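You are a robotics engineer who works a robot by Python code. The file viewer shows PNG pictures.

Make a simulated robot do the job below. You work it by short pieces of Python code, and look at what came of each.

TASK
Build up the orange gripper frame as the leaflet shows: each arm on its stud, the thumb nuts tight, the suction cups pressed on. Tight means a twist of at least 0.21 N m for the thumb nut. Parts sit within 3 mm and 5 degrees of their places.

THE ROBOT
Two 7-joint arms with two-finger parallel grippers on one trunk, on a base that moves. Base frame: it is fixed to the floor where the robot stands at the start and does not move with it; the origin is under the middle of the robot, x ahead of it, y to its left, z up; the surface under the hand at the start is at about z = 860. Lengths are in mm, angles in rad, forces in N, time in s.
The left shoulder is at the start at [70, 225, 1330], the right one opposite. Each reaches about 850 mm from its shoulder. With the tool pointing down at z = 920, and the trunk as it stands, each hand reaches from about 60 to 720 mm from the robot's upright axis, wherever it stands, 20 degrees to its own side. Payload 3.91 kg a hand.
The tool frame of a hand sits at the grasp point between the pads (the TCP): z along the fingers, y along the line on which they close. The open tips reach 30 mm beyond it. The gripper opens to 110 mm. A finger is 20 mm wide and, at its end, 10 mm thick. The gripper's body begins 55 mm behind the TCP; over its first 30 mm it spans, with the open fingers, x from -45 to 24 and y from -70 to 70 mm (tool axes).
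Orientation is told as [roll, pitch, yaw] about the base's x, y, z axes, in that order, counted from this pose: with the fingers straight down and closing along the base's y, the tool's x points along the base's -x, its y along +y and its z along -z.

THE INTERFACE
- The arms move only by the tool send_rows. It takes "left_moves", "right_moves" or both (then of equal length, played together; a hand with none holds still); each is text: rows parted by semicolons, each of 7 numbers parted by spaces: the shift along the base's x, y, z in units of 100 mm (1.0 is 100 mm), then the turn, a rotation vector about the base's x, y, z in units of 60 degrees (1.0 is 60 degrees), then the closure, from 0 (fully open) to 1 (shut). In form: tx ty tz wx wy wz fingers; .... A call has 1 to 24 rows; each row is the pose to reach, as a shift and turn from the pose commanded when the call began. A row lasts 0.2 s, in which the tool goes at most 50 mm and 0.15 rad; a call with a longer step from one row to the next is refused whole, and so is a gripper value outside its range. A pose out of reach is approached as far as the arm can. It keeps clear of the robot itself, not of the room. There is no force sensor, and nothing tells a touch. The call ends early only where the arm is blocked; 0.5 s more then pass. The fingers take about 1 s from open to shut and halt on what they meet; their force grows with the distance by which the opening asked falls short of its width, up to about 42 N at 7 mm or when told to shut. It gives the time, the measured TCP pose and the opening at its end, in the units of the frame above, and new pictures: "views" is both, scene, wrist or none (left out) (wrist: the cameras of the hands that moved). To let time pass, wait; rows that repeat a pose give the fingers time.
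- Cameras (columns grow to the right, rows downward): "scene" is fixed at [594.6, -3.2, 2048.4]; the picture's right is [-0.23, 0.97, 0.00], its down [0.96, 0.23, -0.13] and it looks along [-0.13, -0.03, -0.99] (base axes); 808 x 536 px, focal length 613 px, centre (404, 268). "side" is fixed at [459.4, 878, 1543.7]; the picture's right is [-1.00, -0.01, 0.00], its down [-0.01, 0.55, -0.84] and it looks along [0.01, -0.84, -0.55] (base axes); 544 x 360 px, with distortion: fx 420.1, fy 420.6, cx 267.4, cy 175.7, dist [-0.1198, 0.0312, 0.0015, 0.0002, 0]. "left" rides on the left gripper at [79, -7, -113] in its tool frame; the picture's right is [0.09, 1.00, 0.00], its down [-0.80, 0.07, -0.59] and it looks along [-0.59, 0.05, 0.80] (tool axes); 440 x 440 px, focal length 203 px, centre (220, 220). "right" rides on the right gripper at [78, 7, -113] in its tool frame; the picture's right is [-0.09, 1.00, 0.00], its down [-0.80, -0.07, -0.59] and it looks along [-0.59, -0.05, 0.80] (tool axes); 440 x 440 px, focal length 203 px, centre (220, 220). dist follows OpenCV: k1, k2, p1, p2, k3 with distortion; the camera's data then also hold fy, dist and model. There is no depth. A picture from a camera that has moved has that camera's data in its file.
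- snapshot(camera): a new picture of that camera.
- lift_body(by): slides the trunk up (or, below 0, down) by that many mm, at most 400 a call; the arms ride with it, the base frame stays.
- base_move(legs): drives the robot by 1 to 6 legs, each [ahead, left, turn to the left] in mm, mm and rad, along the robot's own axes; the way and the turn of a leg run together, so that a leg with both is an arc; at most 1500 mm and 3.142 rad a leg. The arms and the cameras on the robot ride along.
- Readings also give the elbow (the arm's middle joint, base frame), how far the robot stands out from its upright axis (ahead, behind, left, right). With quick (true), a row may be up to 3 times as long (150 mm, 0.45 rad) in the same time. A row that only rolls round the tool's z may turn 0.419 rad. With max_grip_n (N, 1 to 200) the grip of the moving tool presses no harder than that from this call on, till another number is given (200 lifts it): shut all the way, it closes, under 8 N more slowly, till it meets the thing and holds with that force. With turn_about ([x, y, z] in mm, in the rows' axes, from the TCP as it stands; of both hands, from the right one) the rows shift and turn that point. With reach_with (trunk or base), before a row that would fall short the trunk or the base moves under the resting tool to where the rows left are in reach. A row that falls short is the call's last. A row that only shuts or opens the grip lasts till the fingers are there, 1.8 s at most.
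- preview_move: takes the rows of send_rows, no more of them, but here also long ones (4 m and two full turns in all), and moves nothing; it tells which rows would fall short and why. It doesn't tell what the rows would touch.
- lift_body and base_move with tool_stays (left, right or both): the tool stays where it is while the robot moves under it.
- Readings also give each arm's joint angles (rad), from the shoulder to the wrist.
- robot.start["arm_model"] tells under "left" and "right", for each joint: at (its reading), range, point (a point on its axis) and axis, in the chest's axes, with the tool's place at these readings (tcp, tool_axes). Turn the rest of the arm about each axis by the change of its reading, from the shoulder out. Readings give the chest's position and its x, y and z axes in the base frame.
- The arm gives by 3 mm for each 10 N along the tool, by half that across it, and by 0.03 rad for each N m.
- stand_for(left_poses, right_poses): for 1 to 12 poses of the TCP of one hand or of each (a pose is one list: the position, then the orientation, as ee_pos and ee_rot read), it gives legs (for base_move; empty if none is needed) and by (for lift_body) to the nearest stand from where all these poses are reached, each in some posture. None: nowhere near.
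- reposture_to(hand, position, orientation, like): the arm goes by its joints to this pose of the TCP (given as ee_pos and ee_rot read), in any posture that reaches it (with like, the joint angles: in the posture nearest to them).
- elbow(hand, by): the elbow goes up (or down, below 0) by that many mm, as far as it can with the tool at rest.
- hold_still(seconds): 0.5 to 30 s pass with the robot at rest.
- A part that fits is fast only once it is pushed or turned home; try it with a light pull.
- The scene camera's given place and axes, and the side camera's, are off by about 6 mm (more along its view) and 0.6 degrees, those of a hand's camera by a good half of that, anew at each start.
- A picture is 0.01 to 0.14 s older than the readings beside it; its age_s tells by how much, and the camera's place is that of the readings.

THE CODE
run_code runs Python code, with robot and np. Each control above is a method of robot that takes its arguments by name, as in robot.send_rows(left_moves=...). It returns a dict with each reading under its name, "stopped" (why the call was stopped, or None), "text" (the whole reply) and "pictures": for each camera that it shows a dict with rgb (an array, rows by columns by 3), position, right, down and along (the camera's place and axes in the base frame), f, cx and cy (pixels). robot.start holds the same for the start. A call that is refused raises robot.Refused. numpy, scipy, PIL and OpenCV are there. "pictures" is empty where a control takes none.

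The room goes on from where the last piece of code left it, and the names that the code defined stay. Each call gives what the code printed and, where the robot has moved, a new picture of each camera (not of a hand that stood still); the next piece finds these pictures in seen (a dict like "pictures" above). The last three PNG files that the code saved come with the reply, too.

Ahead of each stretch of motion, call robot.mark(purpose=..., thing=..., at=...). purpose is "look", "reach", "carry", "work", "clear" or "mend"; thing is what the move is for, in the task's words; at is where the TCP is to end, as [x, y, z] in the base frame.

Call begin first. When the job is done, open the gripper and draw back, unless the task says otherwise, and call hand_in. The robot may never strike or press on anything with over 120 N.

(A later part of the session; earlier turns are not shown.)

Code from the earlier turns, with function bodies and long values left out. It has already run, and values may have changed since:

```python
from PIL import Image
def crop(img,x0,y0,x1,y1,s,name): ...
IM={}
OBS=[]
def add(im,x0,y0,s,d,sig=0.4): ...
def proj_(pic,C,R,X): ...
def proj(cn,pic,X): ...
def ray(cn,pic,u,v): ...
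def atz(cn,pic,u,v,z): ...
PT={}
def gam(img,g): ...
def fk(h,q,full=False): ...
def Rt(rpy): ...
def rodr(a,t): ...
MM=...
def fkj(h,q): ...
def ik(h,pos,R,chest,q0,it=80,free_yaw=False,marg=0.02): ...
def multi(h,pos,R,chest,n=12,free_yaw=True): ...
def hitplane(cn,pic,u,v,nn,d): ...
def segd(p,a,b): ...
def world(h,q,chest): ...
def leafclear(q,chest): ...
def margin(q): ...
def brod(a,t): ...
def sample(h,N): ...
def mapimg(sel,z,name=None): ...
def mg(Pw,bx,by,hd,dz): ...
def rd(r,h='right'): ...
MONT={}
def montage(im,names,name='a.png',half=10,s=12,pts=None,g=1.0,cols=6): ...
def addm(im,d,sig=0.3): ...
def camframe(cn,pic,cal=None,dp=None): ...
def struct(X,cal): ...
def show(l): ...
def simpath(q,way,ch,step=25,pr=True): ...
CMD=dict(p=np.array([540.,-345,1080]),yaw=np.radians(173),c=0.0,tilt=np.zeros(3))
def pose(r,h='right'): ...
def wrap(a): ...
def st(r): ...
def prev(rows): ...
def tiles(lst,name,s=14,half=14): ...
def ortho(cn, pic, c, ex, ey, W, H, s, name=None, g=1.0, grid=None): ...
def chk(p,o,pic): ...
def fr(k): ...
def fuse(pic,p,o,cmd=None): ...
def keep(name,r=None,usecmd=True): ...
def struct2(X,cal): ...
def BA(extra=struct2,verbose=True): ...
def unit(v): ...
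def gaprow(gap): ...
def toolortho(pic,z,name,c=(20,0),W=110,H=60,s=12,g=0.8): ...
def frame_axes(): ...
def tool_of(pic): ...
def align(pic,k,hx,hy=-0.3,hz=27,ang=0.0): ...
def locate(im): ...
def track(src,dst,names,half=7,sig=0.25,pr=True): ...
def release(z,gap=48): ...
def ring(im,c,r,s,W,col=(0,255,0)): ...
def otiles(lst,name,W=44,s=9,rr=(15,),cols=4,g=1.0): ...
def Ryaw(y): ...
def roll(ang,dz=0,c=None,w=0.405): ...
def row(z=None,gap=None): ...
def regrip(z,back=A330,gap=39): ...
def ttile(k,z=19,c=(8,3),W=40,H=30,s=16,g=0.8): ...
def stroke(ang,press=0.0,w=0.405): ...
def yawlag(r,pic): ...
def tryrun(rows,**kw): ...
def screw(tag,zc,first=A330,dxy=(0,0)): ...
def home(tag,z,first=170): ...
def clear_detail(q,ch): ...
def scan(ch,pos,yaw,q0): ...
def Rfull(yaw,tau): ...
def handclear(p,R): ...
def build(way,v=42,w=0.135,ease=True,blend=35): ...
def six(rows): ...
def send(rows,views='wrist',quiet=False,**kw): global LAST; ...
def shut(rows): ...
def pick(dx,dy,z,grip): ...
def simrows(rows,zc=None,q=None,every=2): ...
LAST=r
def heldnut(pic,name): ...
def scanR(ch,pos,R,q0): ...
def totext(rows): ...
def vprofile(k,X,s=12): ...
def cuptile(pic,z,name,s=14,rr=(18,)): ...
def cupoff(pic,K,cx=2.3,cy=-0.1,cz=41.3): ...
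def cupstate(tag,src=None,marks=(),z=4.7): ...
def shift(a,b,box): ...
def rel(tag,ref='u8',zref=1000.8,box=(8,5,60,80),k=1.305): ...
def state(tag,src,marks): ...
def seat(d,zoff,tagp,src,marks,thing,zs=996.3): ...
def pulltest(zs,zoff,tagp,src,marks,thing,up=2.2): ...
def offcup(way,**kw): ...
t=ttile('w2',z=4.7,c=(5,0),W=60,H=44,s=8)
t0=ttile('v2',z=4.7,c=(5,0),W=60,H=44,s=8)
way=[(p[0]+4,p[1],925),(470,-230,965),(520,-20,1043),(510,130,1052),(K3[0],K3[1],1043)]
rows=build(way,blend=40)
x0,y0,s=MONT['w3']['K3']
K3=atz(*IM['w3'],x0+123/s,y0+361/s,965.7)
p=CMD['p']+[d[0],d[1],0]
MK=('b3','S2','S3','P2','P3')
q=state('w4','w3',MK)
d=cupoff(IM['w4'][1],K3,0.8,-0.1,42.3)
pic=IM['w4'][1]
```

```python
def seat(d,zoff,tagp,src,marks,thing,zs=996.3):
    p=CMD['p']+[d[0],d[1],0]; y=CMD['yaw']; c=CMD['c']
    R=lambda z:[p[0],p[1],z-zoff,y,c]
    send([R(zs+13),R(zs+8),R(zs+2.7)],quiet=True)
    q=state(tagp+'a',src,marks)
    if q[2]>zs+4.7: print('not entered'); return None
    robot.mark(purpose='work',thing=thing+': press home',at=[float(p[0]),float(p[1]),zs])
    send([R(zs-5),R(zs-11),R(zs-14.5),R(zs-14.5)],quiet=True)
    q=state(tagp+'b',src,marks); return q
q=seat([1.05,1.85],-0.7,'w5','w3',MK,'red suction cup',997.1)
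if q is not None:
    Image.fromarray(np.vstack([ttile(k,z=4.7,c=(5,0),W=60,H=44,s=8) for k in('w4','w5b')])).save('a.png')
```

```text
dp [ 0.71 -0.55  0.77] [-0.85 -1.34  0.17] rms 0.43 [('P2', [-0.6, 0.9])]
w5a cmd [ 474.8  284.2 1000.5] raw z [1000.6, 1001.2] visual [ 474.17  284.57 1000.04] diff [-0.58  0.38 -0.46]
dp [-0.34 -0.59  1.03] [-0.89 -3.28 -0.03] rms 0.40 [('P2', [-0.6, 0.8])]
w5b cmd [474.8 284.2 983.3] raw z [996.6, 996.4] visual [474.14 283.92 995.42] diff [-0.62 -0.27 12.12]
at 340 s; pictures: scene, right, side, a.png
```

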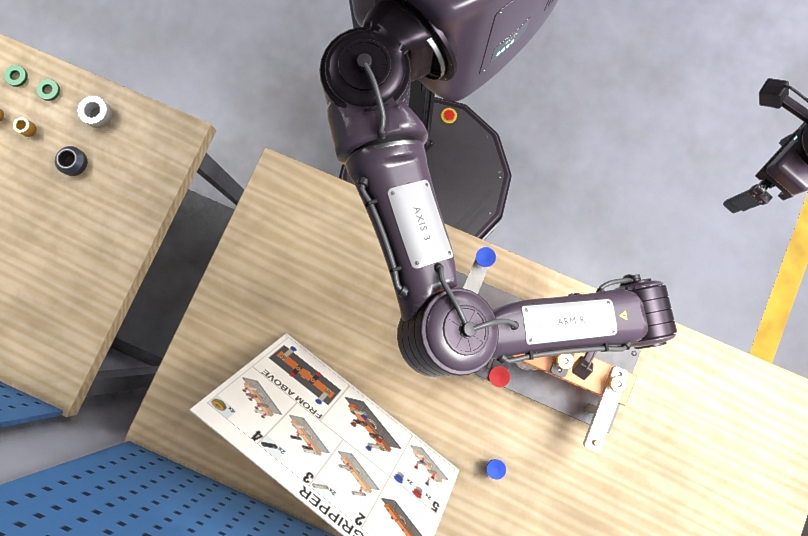

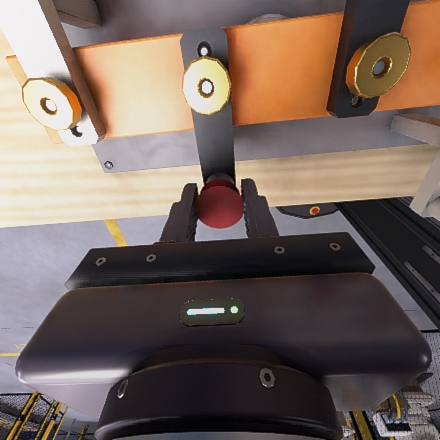

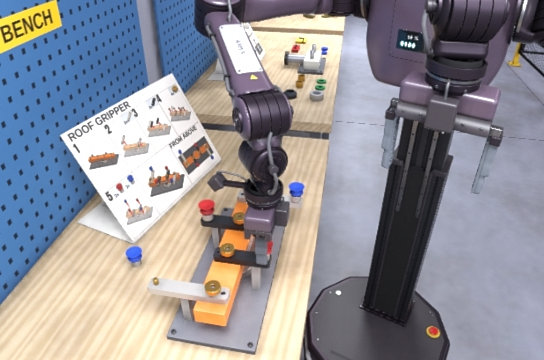

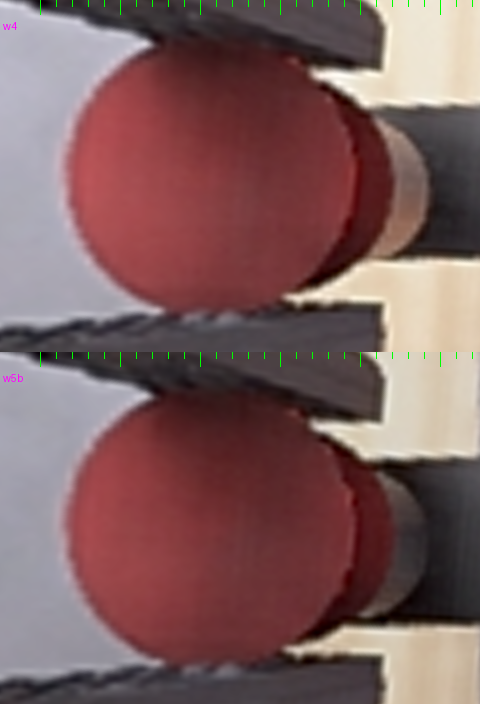

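```python
send([row(981.3),row(981.3)],quiet=True,views='none')
pulltest(995.45,-0.46,'w5','w3',MK,'red suction cup')
```

```text
dp [-0.12 -0.52  1.03] [-0.38 -2.67 -0.69] rms 0.55 [('P2', [-1.6, -0.2])]
w5c cmd [474.8 284.2 998.1] raw z [996.6, 996.3] visual [474.32 283.82 995.35] diff [-0.43 -0.37 -2.76]
dp [-0.09 -0.27  0.7 ] [-0.75 -2.72  0.02] rms 0.31 [('P2', [-0.6, 0.3])]
w5d cmd [474.8 284.2 998.1] raw z [998.5, 998.5] visual [474.27 282.86 997.86] diff [-0.48 -1.33 -0.25]
spring-back [-0.05 -0.96  2.51]
at 343 s; pictures: scene, right, side
```

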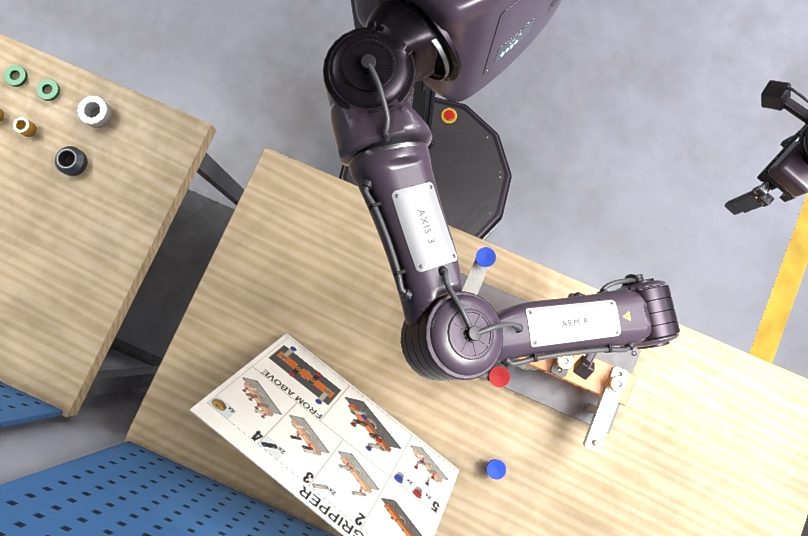

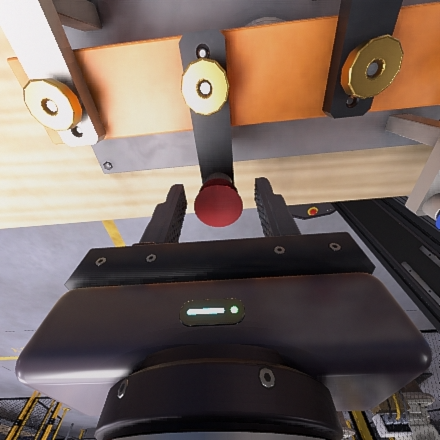

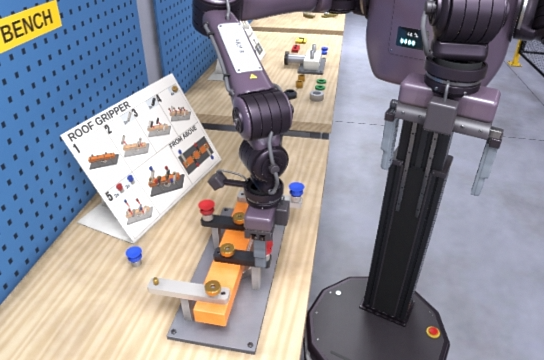

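```python
CMD['p']=CMD['p']+np.array([-0.5,-1.0,0.1])
B2=PT['B2']; K4=PT['K4']; print(B2,K4)
def pv(way):
    rows=six([[w[0],w[1],w[2],CMD['yaw'] if len(w)<4 else np.radians(w[3]),CMD['c']] for w in way])
    print(robot.preview_move(right_moves=totext(rows))['text'])
pv([(474,283,1034),(600,262,1040),(720,228,1000),(B2[0],B2[1],940),(B2[0],B2[1],895),(B2[0],B2[1],940),(730,270,1020),(K4[0],K4[1],1043),(K4[0],K4[1],980)])
```

```text
[765.61 208.7  893.  ] [671.56 353.27 965.7 ]
right hand would fall short: row 9 (row 9: joint 3 at its end (1 is at the shoulder); short by 11.0 mm and 0.0 rad; another posture of the arm reaches the last pose; with reach_with the robot looks for a place from which the rows are in reach)
at 343 s; pictures: scene, side
```

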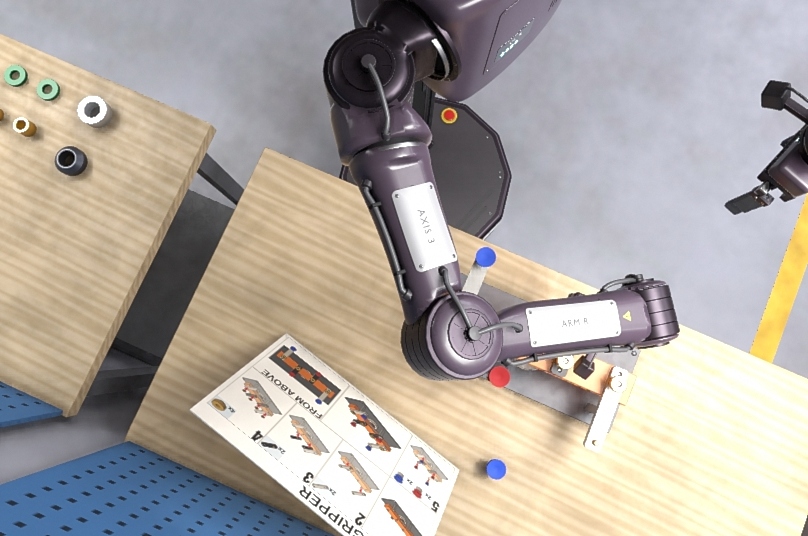

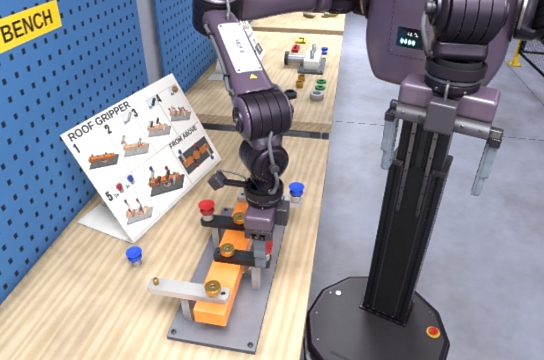

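```python
h=60
pv([(474,283,1034),(600,262,1040),(720,228,1025),(B2[0],B2[1],940+h),(B2[0],B2[1],895+h),(B2[0],B2[1],940+h),(730,270,1020+h),(K4[0],K4[1],1043+h),(K4[0],K4[1],980+h),(K4[0],K4[1],955+h)])
```

```text
every row is in reach
at 343 s; pictures: scene, side
```

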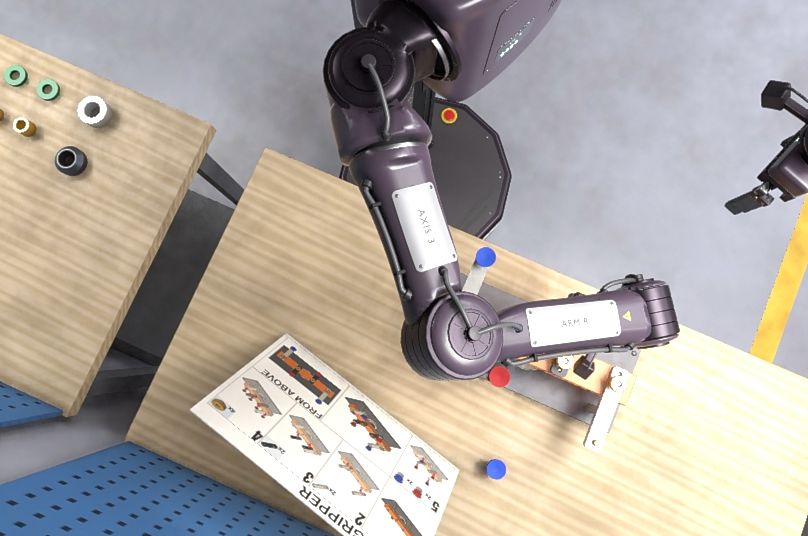

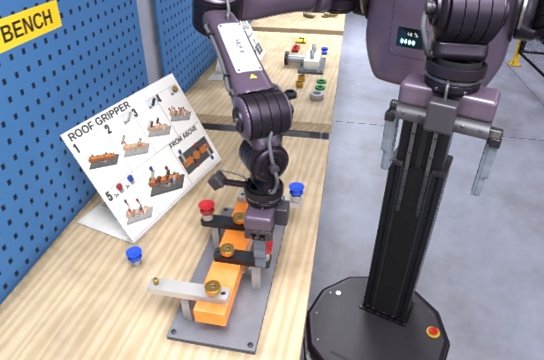

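```python
rows=offcup([(600,260,1038),(B2[0],B2[1],1020)],blend=40)
qq=simrows(rows,every=3)
y=CMD['yaw'];c=CMD['c']
qq=simrows([[B2[0],B2[1],z,y,c] for z in (940,920,897,930,960)]+[[730,265,1020,y,c],[700,310,1040,y,c],[K4[0],K4[1],1043,y,c],[K4[0],K4[1],1010,y,c],[K4[0],K4[1],981,y,c]],zc=1305,q=qq,every=1)
```

```text
[ 474.  283. 1013.] [ 1.56  0.56 -1.94  1.52 -1.19  0.01  0.61] e0 [404, 499, 493, 493] (385, 432, 1068, 293)
[ 534.  272. 1036.] [ 1.63  0.66 -1.98  1.48 -1.21  0.09  0.47] e0 [399, 445, 436, 433] (325, 370, 1091, 293)
[ 649.  245. 1033.] [ 1.65  0.75 -2.07  1.23 -1.17  0.2   0.16] e0 [373, 334, 322, 319] (210, 253, 1088, 285)
[ 752.  213. 1021.] [ 1.58  0.7  -2.16  0.82 -1.13  0.39 -0.14] e0 [289, 232, 217, 214] (110, 145, 1076, 271)
[ 766.  209. 1020.] [ 1.56  0.67 -2.18  0.74 -1.13  0.44 -0.18] e0 [279, 219, 204, 201] (99, 132, 1075, 269)
[766. 209. 940.] [ 1.58  0.68 -2.17  0.75 -1.14  0.43 -0.19] e0 [244, 202, 201, 207] (107, 132, 995, 269)
[766. 209. 920.] [ 1.53  0.66 -2.17  0.71 -1.11  0.44 -0.18] e0 [239, 202, 202, 213] (117, 132, 975, 269)
[766. 209. 897.] [ 1.46  0.62 -2.17  0.64 -1.07  0.46 -0.18] e0 [236, 205, 205, 221] (130, 132, 952, 269)
[766. 209. 930.] [ 1.55  0.67 -2.16  0.72 -1.14  0.42 -0.19] e0 [240, 202, 202, 210] (111, 132, 985, 269)
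[766. 209. 960.] [ 1.62  0.7  -2.15  0.78 -1.2   0.41 -0.2 ] e0 [249, 203, 201, 203] (101, 132, 1015, 269)
[ 730.  265. 1020.] [ 1.71  0.57 -2.13  0.74 -1.32  0.43 -0.15] e0 [331, 279, 267, 265] (165, 176, 1075, 319)
[ 700.  310. 1040.] [ 1.71  0.41 -2.15  0.61 -1.37  0.51 -0.13] e0 [385, 335, 322, 318] (218, 214, 1095, 358)
[ 672.  353. 1043.] [ 1.65  0.16 -2.36  0.34 -1.36  0.76 -0.12] e0 [437, 384, 372, 368] (270, 249, 1098, 396)
[ 672.  353. 1010.] [ 1.6   0.18 -2.36  0.36 -1.28  0.74 -0.06] e0 [425, 376, 369, 368] (271, 249, 1065, 396)
[672. 353. 981.] [ 1.55  0.17 -2.4   0.35 -1.2   0.76 -0.01] e0 [418, 372, 368, 368] (270, 249, 1036, 396)
at 343 s; pictures: none, as the robot has not moved
```

```python
for zc in (1385,1345,1305,1275,1245,1215):
    ch=(np.array([80.5,-66.5,zc]),1.049); out=[]
    for z in (1043,996,981):
        q=np.array([1.7,0.4,-2.15,0.7,-1.35,0.5,-0.13])
        q,e_=ik('right',np.array([K4[0],K4[1],z]),Rfull(CMD['yaw'],0),ch,q); out.append((round(float(q[3]),2),round(float(q[2]),2),round(float(e_),1)))
    print(zc,out)
print(MM['right']['rg'])
```

```text
1385 [(0.27, -2.44, 0.1), (0.28, -2.55, 1.1), (0.27, -2.55, 3.0)]
1345 [(0.32, -2.37, 0.1), (0.27, -2.46, 0.1), (0.25, -2.5, 0.1)]
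1305 [(0.34, -2.37, 0.1), (0.31, -2.37, 0.1), (0.29, -2.4, 0.1)]
1275 [(0.34, -2.42, 0.2), (0.33, -2.36, 0.1), (0.32, -2.36, 0.1)]
1245 [(0.37, -2.53, 0.2), (0.34, -2.39, 0.1), (0.34, -2.37, 0.1)]
1215 [(0.44, -2.55, 2.9), (0.35, -2.47, 0.1), (0.34, -2.42, 0.2)]
[[-1.15  2.97]
 [-0.4   2.57]
 [-2.57  2.57]
 [ 0.03  2.51]
 [-1.47  1.47]
 [-2.01  2.01]
 [-3.    3.  ]]
at 343 s; pictures: none, as the robot has not moved
```

```python
robot.mark(purpose='reach',thing='blue suction cup',at=[766,209,897])
r=tryrun(rows,views='none')
r=robot.lift_body(by=-80); LAST=r; CMD['p'][2]-=80; st(r)
pic=keep('x1',usecmd=False); cuptile(pic,pic['pT'][2]-893,'a.png'); print(pic['raw'])
```

```text
11 every row is in reach
t 346.0 pos [ 765.8  210.  1019.6] err [ 0.2  1.3 -0.4] rot [0.005, 0.0, 2.965] yawerr -0.002 gap 56.1 q [ 1.55  0.7  -2.1   0.77 -1.16  0.37 -0.2 ] chest z 1393.6
t 347.5 pos [767.  209.3 939.9] err [ 1.4  0.6 -0.1] rot [0.003, 0.0, 2.963] yawerr -0.004 gap 56.1 q [ 1.58  0.7  -2.15  0.79 -1.14  0.4  -0.17] chest z 1312.6
[array([767. , 209.3, 939.9]), array([765.91, 209.97, 940.61])]
at 348 s; pictures: scene, right, left, side, a.png
```

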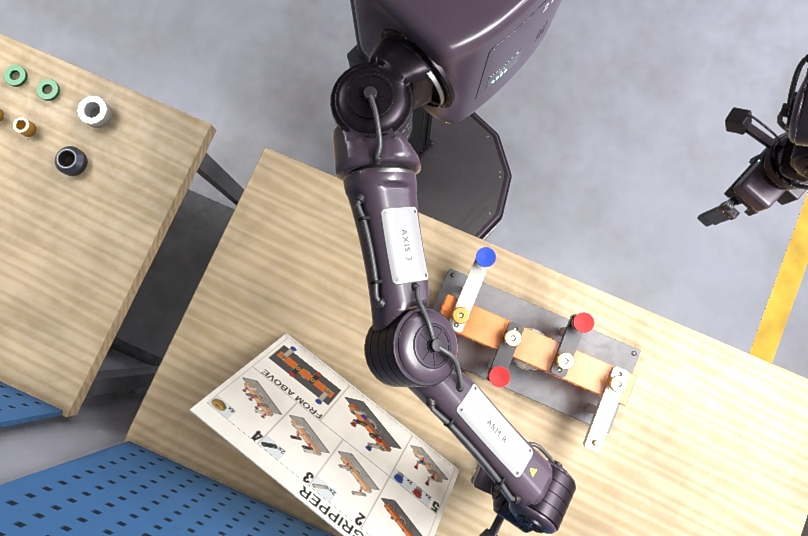

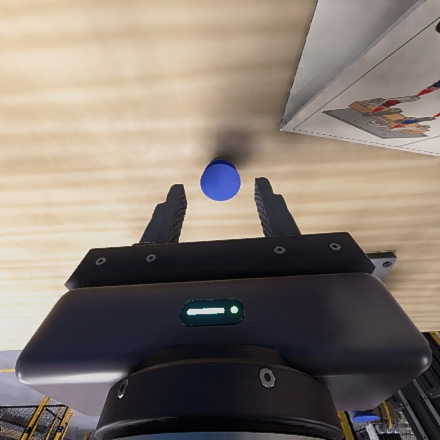

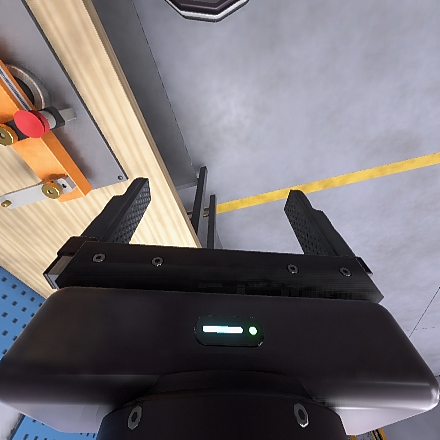

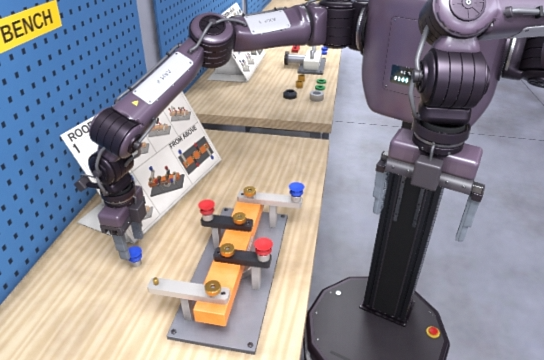

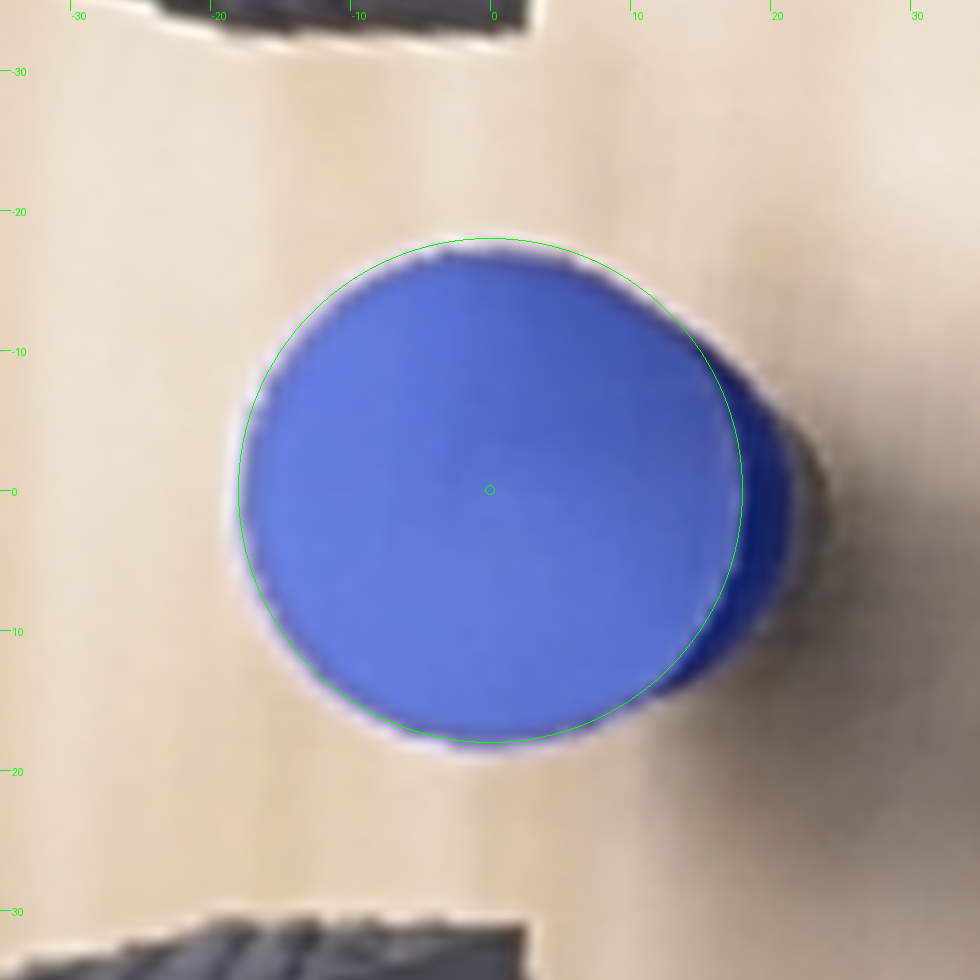

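```python
r=pick(0.3,0.6,897.3,40)
pic=keep('x2',usecmd=False); print(pic['raw'])
t=ttile('x2',z=4.7,c=(5,0),W=60,H=44,s=8); t0=ttile('u2',z=4.7,c=(5,0),W=60,H=44,s=8)
Image.fromarray(np.vstack([t0,t])).resize((960,1408),Image.BICUBIC).save('a.png')
p=CMD['p'].copy()
way=[(p[0]-2,p[1]+3,960),(725,275,1040),(K4[0]-1,K4[1],1043)]
rows=build(way,blend=40,v=36); print(rows[:,:3].round(0))
print(robot.preview_move(right_moves=totext(np.vstack([rows,six([[K4[0]+2,K4[1]+2,z,CMD['yaw'],1] for z in (1025,1010,996,980)])])))['text'])
```

```text
5 every row is in reach
t 349.8 pos [767.7 209.4 896.8] err [ 1.9  1.3 -0.5] rot [-0.001, 0.002, 2.963] yawerr -0.004 gap 34.4 q [ 1.46  0.64 -2.15  0.67 -1.06  0.43 -0.18] chest z 1312.6
[array([767.7, 209.4, 896.8]), array([766.81, 207.7 , 896.19])]
[[ 765.  209.  916.]
 [ 763.  212.  950.]
 [ 754.  227.  979.]
 [ 742.  247. 1004.]
 [ 729.  268. 1027.]
 [ 711.  294. 1039.]
 [ 692.  322. 1042.]
 [ 677.  343. 1043.]
 [ 671.  353. 1043.]]
every row is in reach
at 350 s; pictures: scene, right, side, a.png
```

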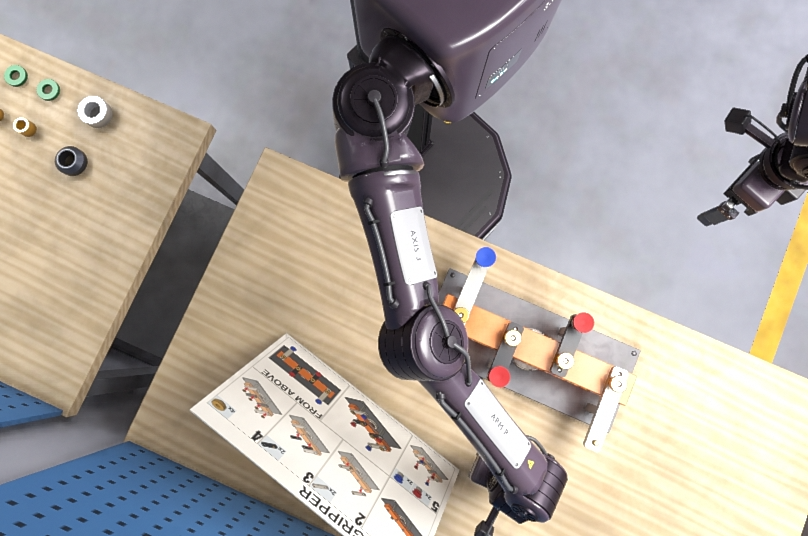

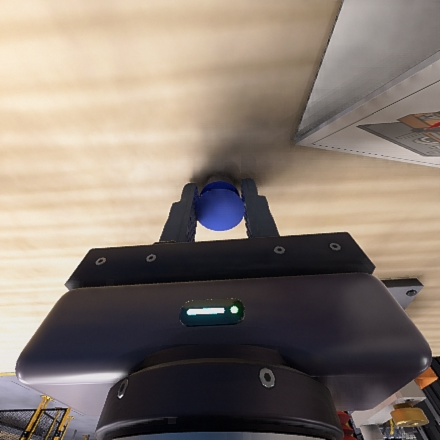

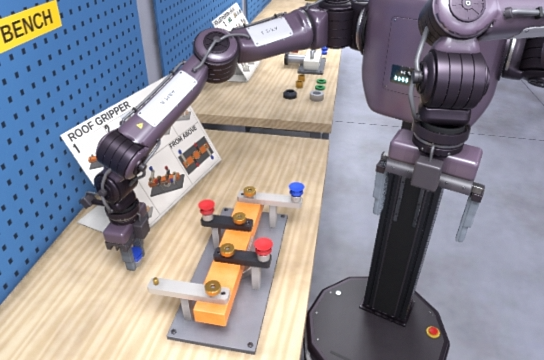

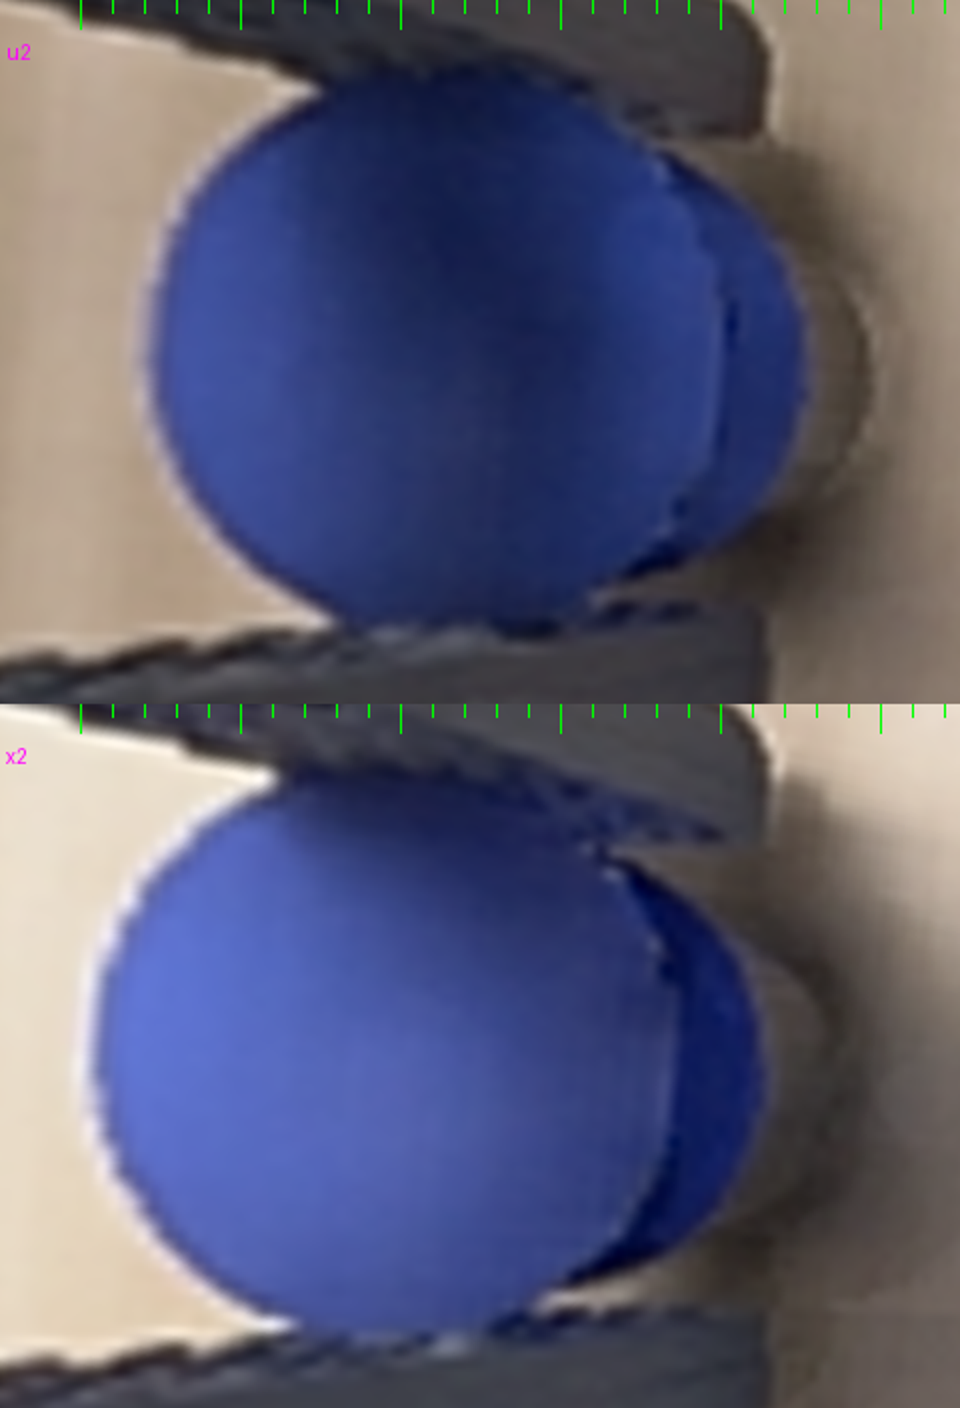

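```python
robot.mark(purpose='carry',thing='blue suction cup to the grey arm',at=[672,353,995])
rows=build([(p[0]-2,p[1]+3,960),(725,275,1040),(K4[0]-1,K4[1]-0.5,1046),(K4[0]-1,K4[1]-0.5,1040)],blend=40,v=36)
r=tryrun(rows)
LAST['pictures']['right']=robot.snapshot(camera='right')['pictures']['right']
pic=keep('x3',usecmd=False); print(pic['raw']); cuptile(pic,pic['pT'][2]-965.7,'b.png',rr=(5,))
montage('x3',['b2','b3','b4','S3','S4','K4','O4','O2','P3','S2'],'a.png',cols=5)
```

```text
9 every row is in reach
t 352.7 pos [ 672.4  353.9 1040.8] err [1.8 1.1 0.8] rot [0.001, 0.002, 2.963] yawerr -0.004 gap 34.4 q [ 1.71  0.26 -2.3   0.55 -1.29  0.66 -0.01] chest z 1311.7
[array([ 672.4,  353.9, 1040.8]), array([ 672.04,  352.88, 1039.47])]
at 353 s; pictures: scene, right, side, b.png, a.png
```

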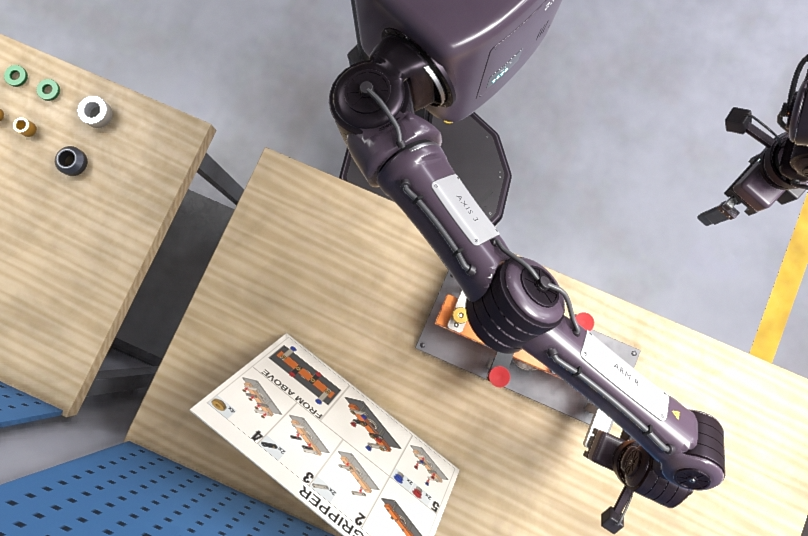

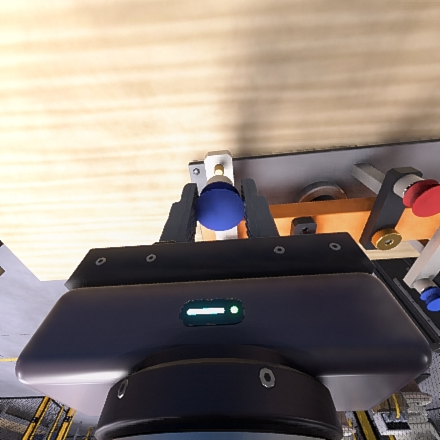

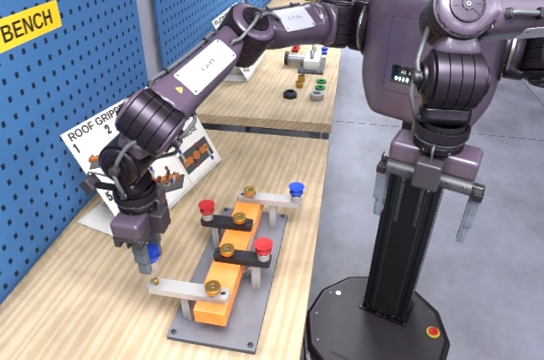

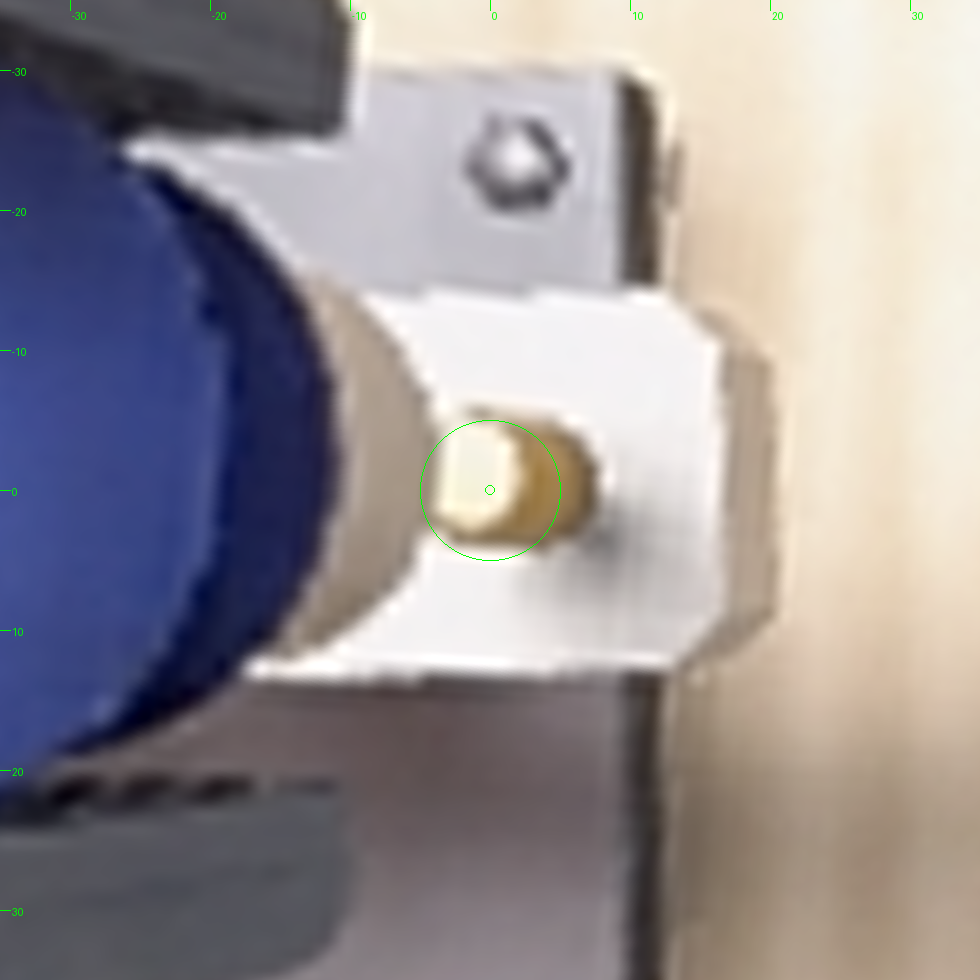

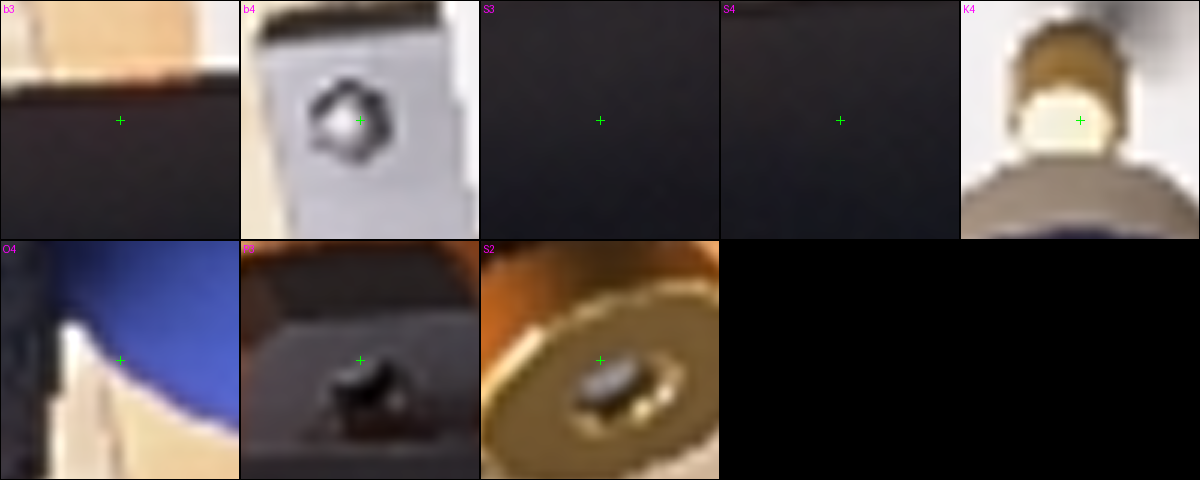

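```python
addm('x3',{'b4':(349,123),'S2':(609,377),'K4':(1066,128)}); addm('x3',{'P3':(357,370)},0.5)
locate('x3')
d=cupoff(IM['x3'][1],K4,0.0,-0.1,40.1)
p=CMD['p']+[0.5*d[0],0.5*d[1],0]
r=send(build([(p[0],p[1],1024),(p[0],p[1],1010)],v=20))
LAST['pictures']['right']=robot.snapshot(camera='right')['pictures']['right']
MK=('b4','S2','P3')
q=state('x4','x3',MK); d=cupoff(IM['x4'][1],K4,0.0,-0.1,40.1)
pic=IM['x4'][1]
Image.fromarray(toolortho(pic,q[2]-953.7,'b.png',c=(0,0),W=70,H=70,s=14)).save('b.png')
Image.fromarray(toolortho(IM['x3'][1],tool_of(IM['x3'][1])[0][2]-953.7,'a.png',c=(0,0),W=70,H=70,s=14)).save('a.png')
```

```text
dp [ 0.92 -0.87  1.68] [ 0.64 -0.08 -0.47] rms 0.24 []
tool [ 671.77  352.57 1038.22] vs cmd [ 1.2  -0.2  -1.78] to barb [ -0.35   0.68 -32.42] in tool [-0.57 -0.66 32.41]
t 353.8 pos [ 672.1  354.4 1008.6] err [ 1.7  1.3 -1.4] rot [0.001, 0.004, 2.963] yawerr -0.004 gap 34.4 q [ 1.65  0.24 -2.31  0.51 -1.24  0.65  0.01] chest z 1311.7
dp [-0.52 -0.72  0.63] [ 0.69 -0.99 -0.44] rms 0.11 []
x4 cmd [ 670.4  353.1 1010. ] raw z [1008.6, 1008.5] visual [ 672.29  354.89 1007.54] diff [ 1.9   1.77 -2.46]
tool [ 672.29  354.89 1007.54] vs cmd [ 1.9   1.77 -2.46] to barb [-0.9  -1.69 -1.74] in tool [-0.59  1.82  1.74]
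at 354 s; pictures: scene, right, side, b.png, a.png
```

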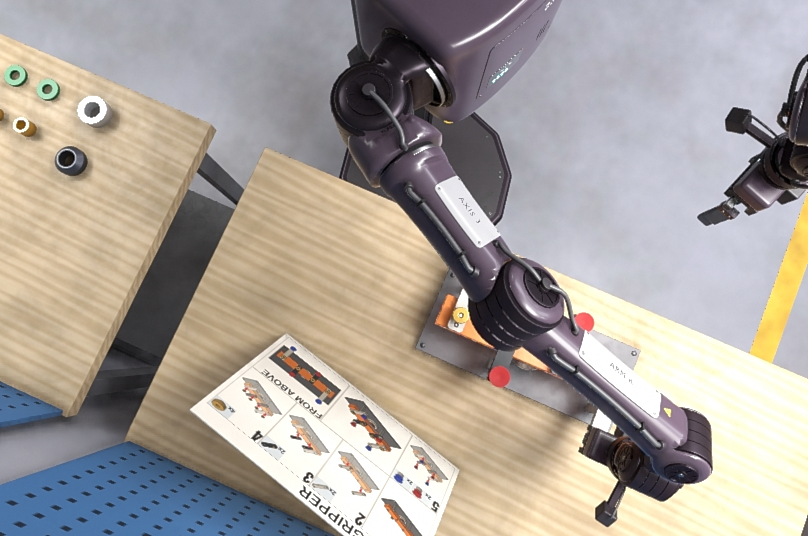

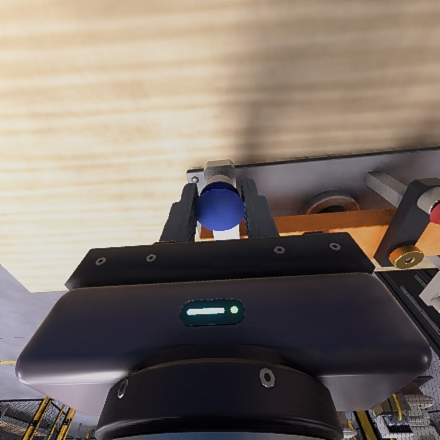

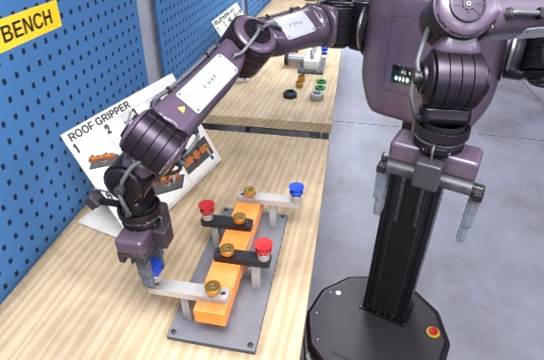

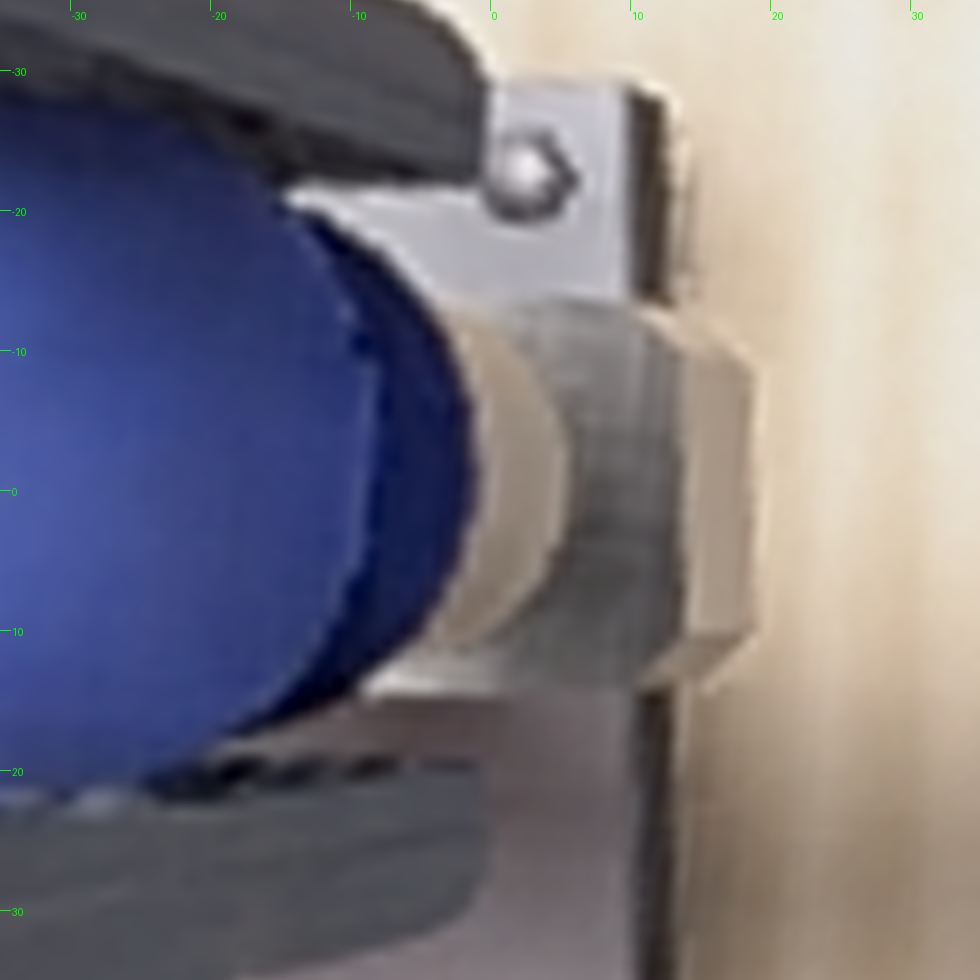

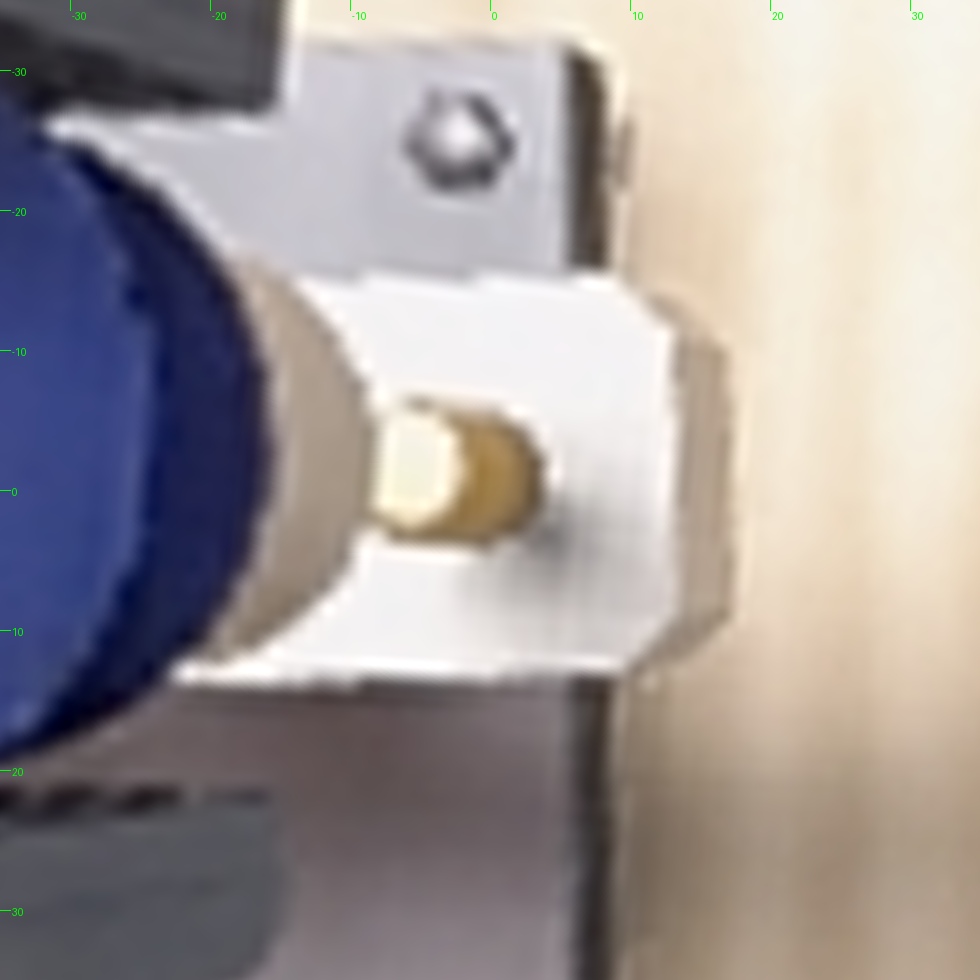

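```python
OBS[:]=[o for o in OBS if not(o[0]=='x4' and o[1]=='b4')]
K4e=np.array([671.6,353.4,953.7])+14.5*np.array([0.9855,-0.1697,0])
# re-fix the pose with the arm's end in place of the half-hidden bolt
PT['E4']=K4e; uv=proj(*IM['x3'],K4e)[0]; OBS.append(('x3','E4',uv[0],uv[1],0.3))
locate('x4')
for nme,(u,v,z) in {'C4':(188,169.5,866.5),'F2':(368,174,866.5)}.items():
    PT[nme]=atz(*IM['x4'],u,v,z); OBS.append(('x4',nme,u,v,0.3))
print(tool_of(IM['x4'][1])[0])
MK=('S2','C4','F2')
q=seat([-0.75,-0.8],-2.0,'x5','x4',MK,'blue suction cup',995.1)
if q is not None:
    Image.fromarray(np.vstack([ttile(k,z=4.7,c=(5,0),W=60,H=44,s=8) for k in('x4','x5b')])).save('a.png')
```

```text
dp [-0.52 -0.72  0.63] [ 0.69 -0.99 -0.44] rms 0.11 []
[ 672.29  354.89 1007.54]
dp [-1.63 -0.86  0.18] [ 0.88 -1.4  -0.82] rms 0.10 []
x5a cmd [669.6 352.3 999.8] raw z [998.9, 998.3] visual [671.68 354.42 997.87] diff [ 2.04  2.11 -1.93]
dp [-0.88 -0.36  0.51] [ 0.36 -1.03 -1.47] rms 0.14 []
x5b cmd [669.6 352.3 982.6] raw z [994.1, 994.0] visual [672.02 354.26 993.42] diff [ 2.38  1.95 10.82]
at 356 s; pictures: scene, right, side, a.png
```

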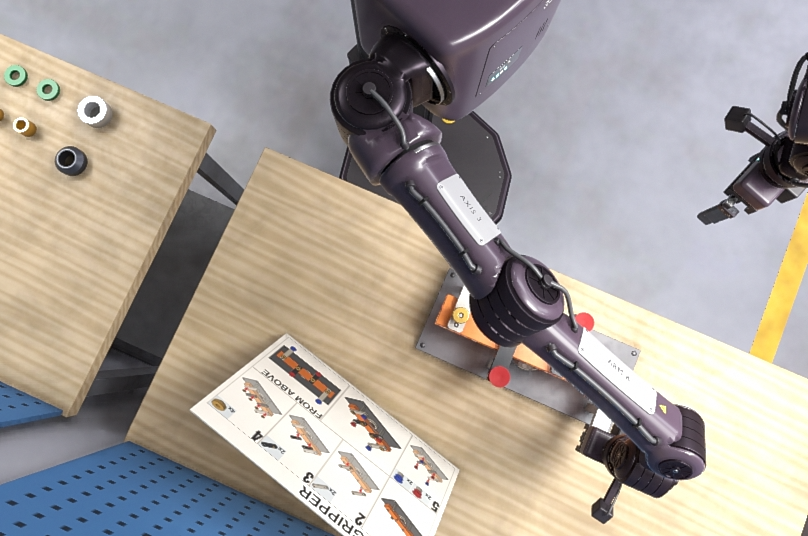

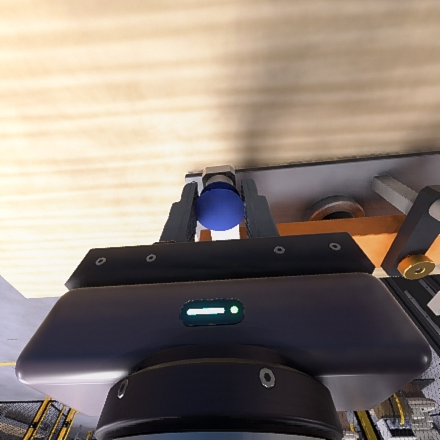

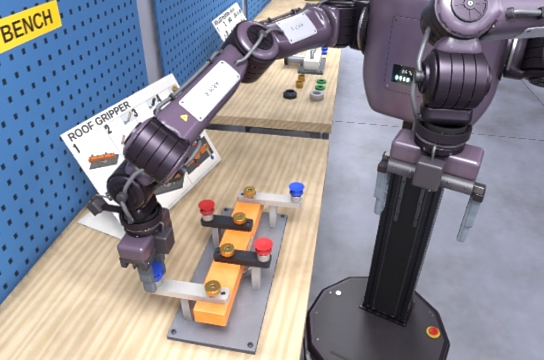

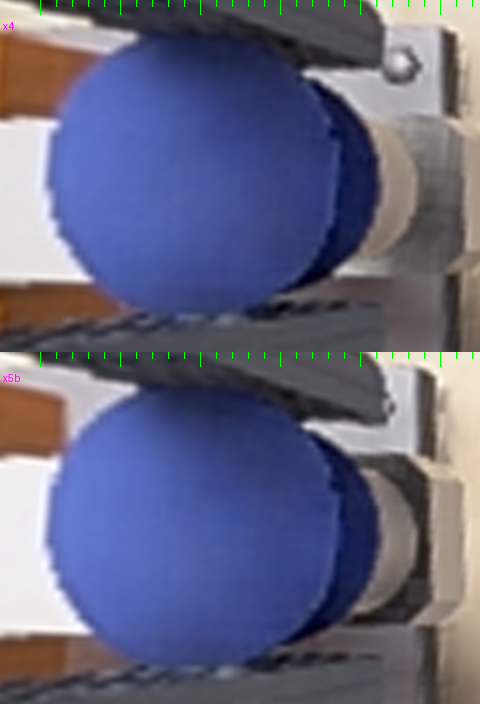

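```python
send([row(980.6),row(980.6)],quiet=True,views='none')
pulltest(993.45,-1.93,'x5','x4',MK,'blue suction cup')
for k in ('x5a','x5c','x5d'): print(k,shift('x5b',k,(398,250,436,280)))
```

```text
dp [-0.8  -0.49  0.82] [ 0.52 -1.27 -0.78] rms 0.12 []
x5c cmd [669.6 352.3 997.6] raw z [994.1, 994.9] visual [672.1  354.6  993.51] diff [ 2.46  2.29 -4.07]
dp [-0.57 -0.93  0.54] [ 0.64 -0.95 -1.24] rms 0.10 []
x5d cmd [669.6 352.3 997.6] raw z [995.7, 996.3] visual [671.3  353.37 994.94] diff [ 1.66  1.05 -2.64]
spring-back [-0.79 -1.24  1.43]
x5a [-4.06 -2.85]
x5c [-0.41 -0.18]
x5d [-3.79 -2.7 ]
at 358 s; pictures: scene, right, side
```

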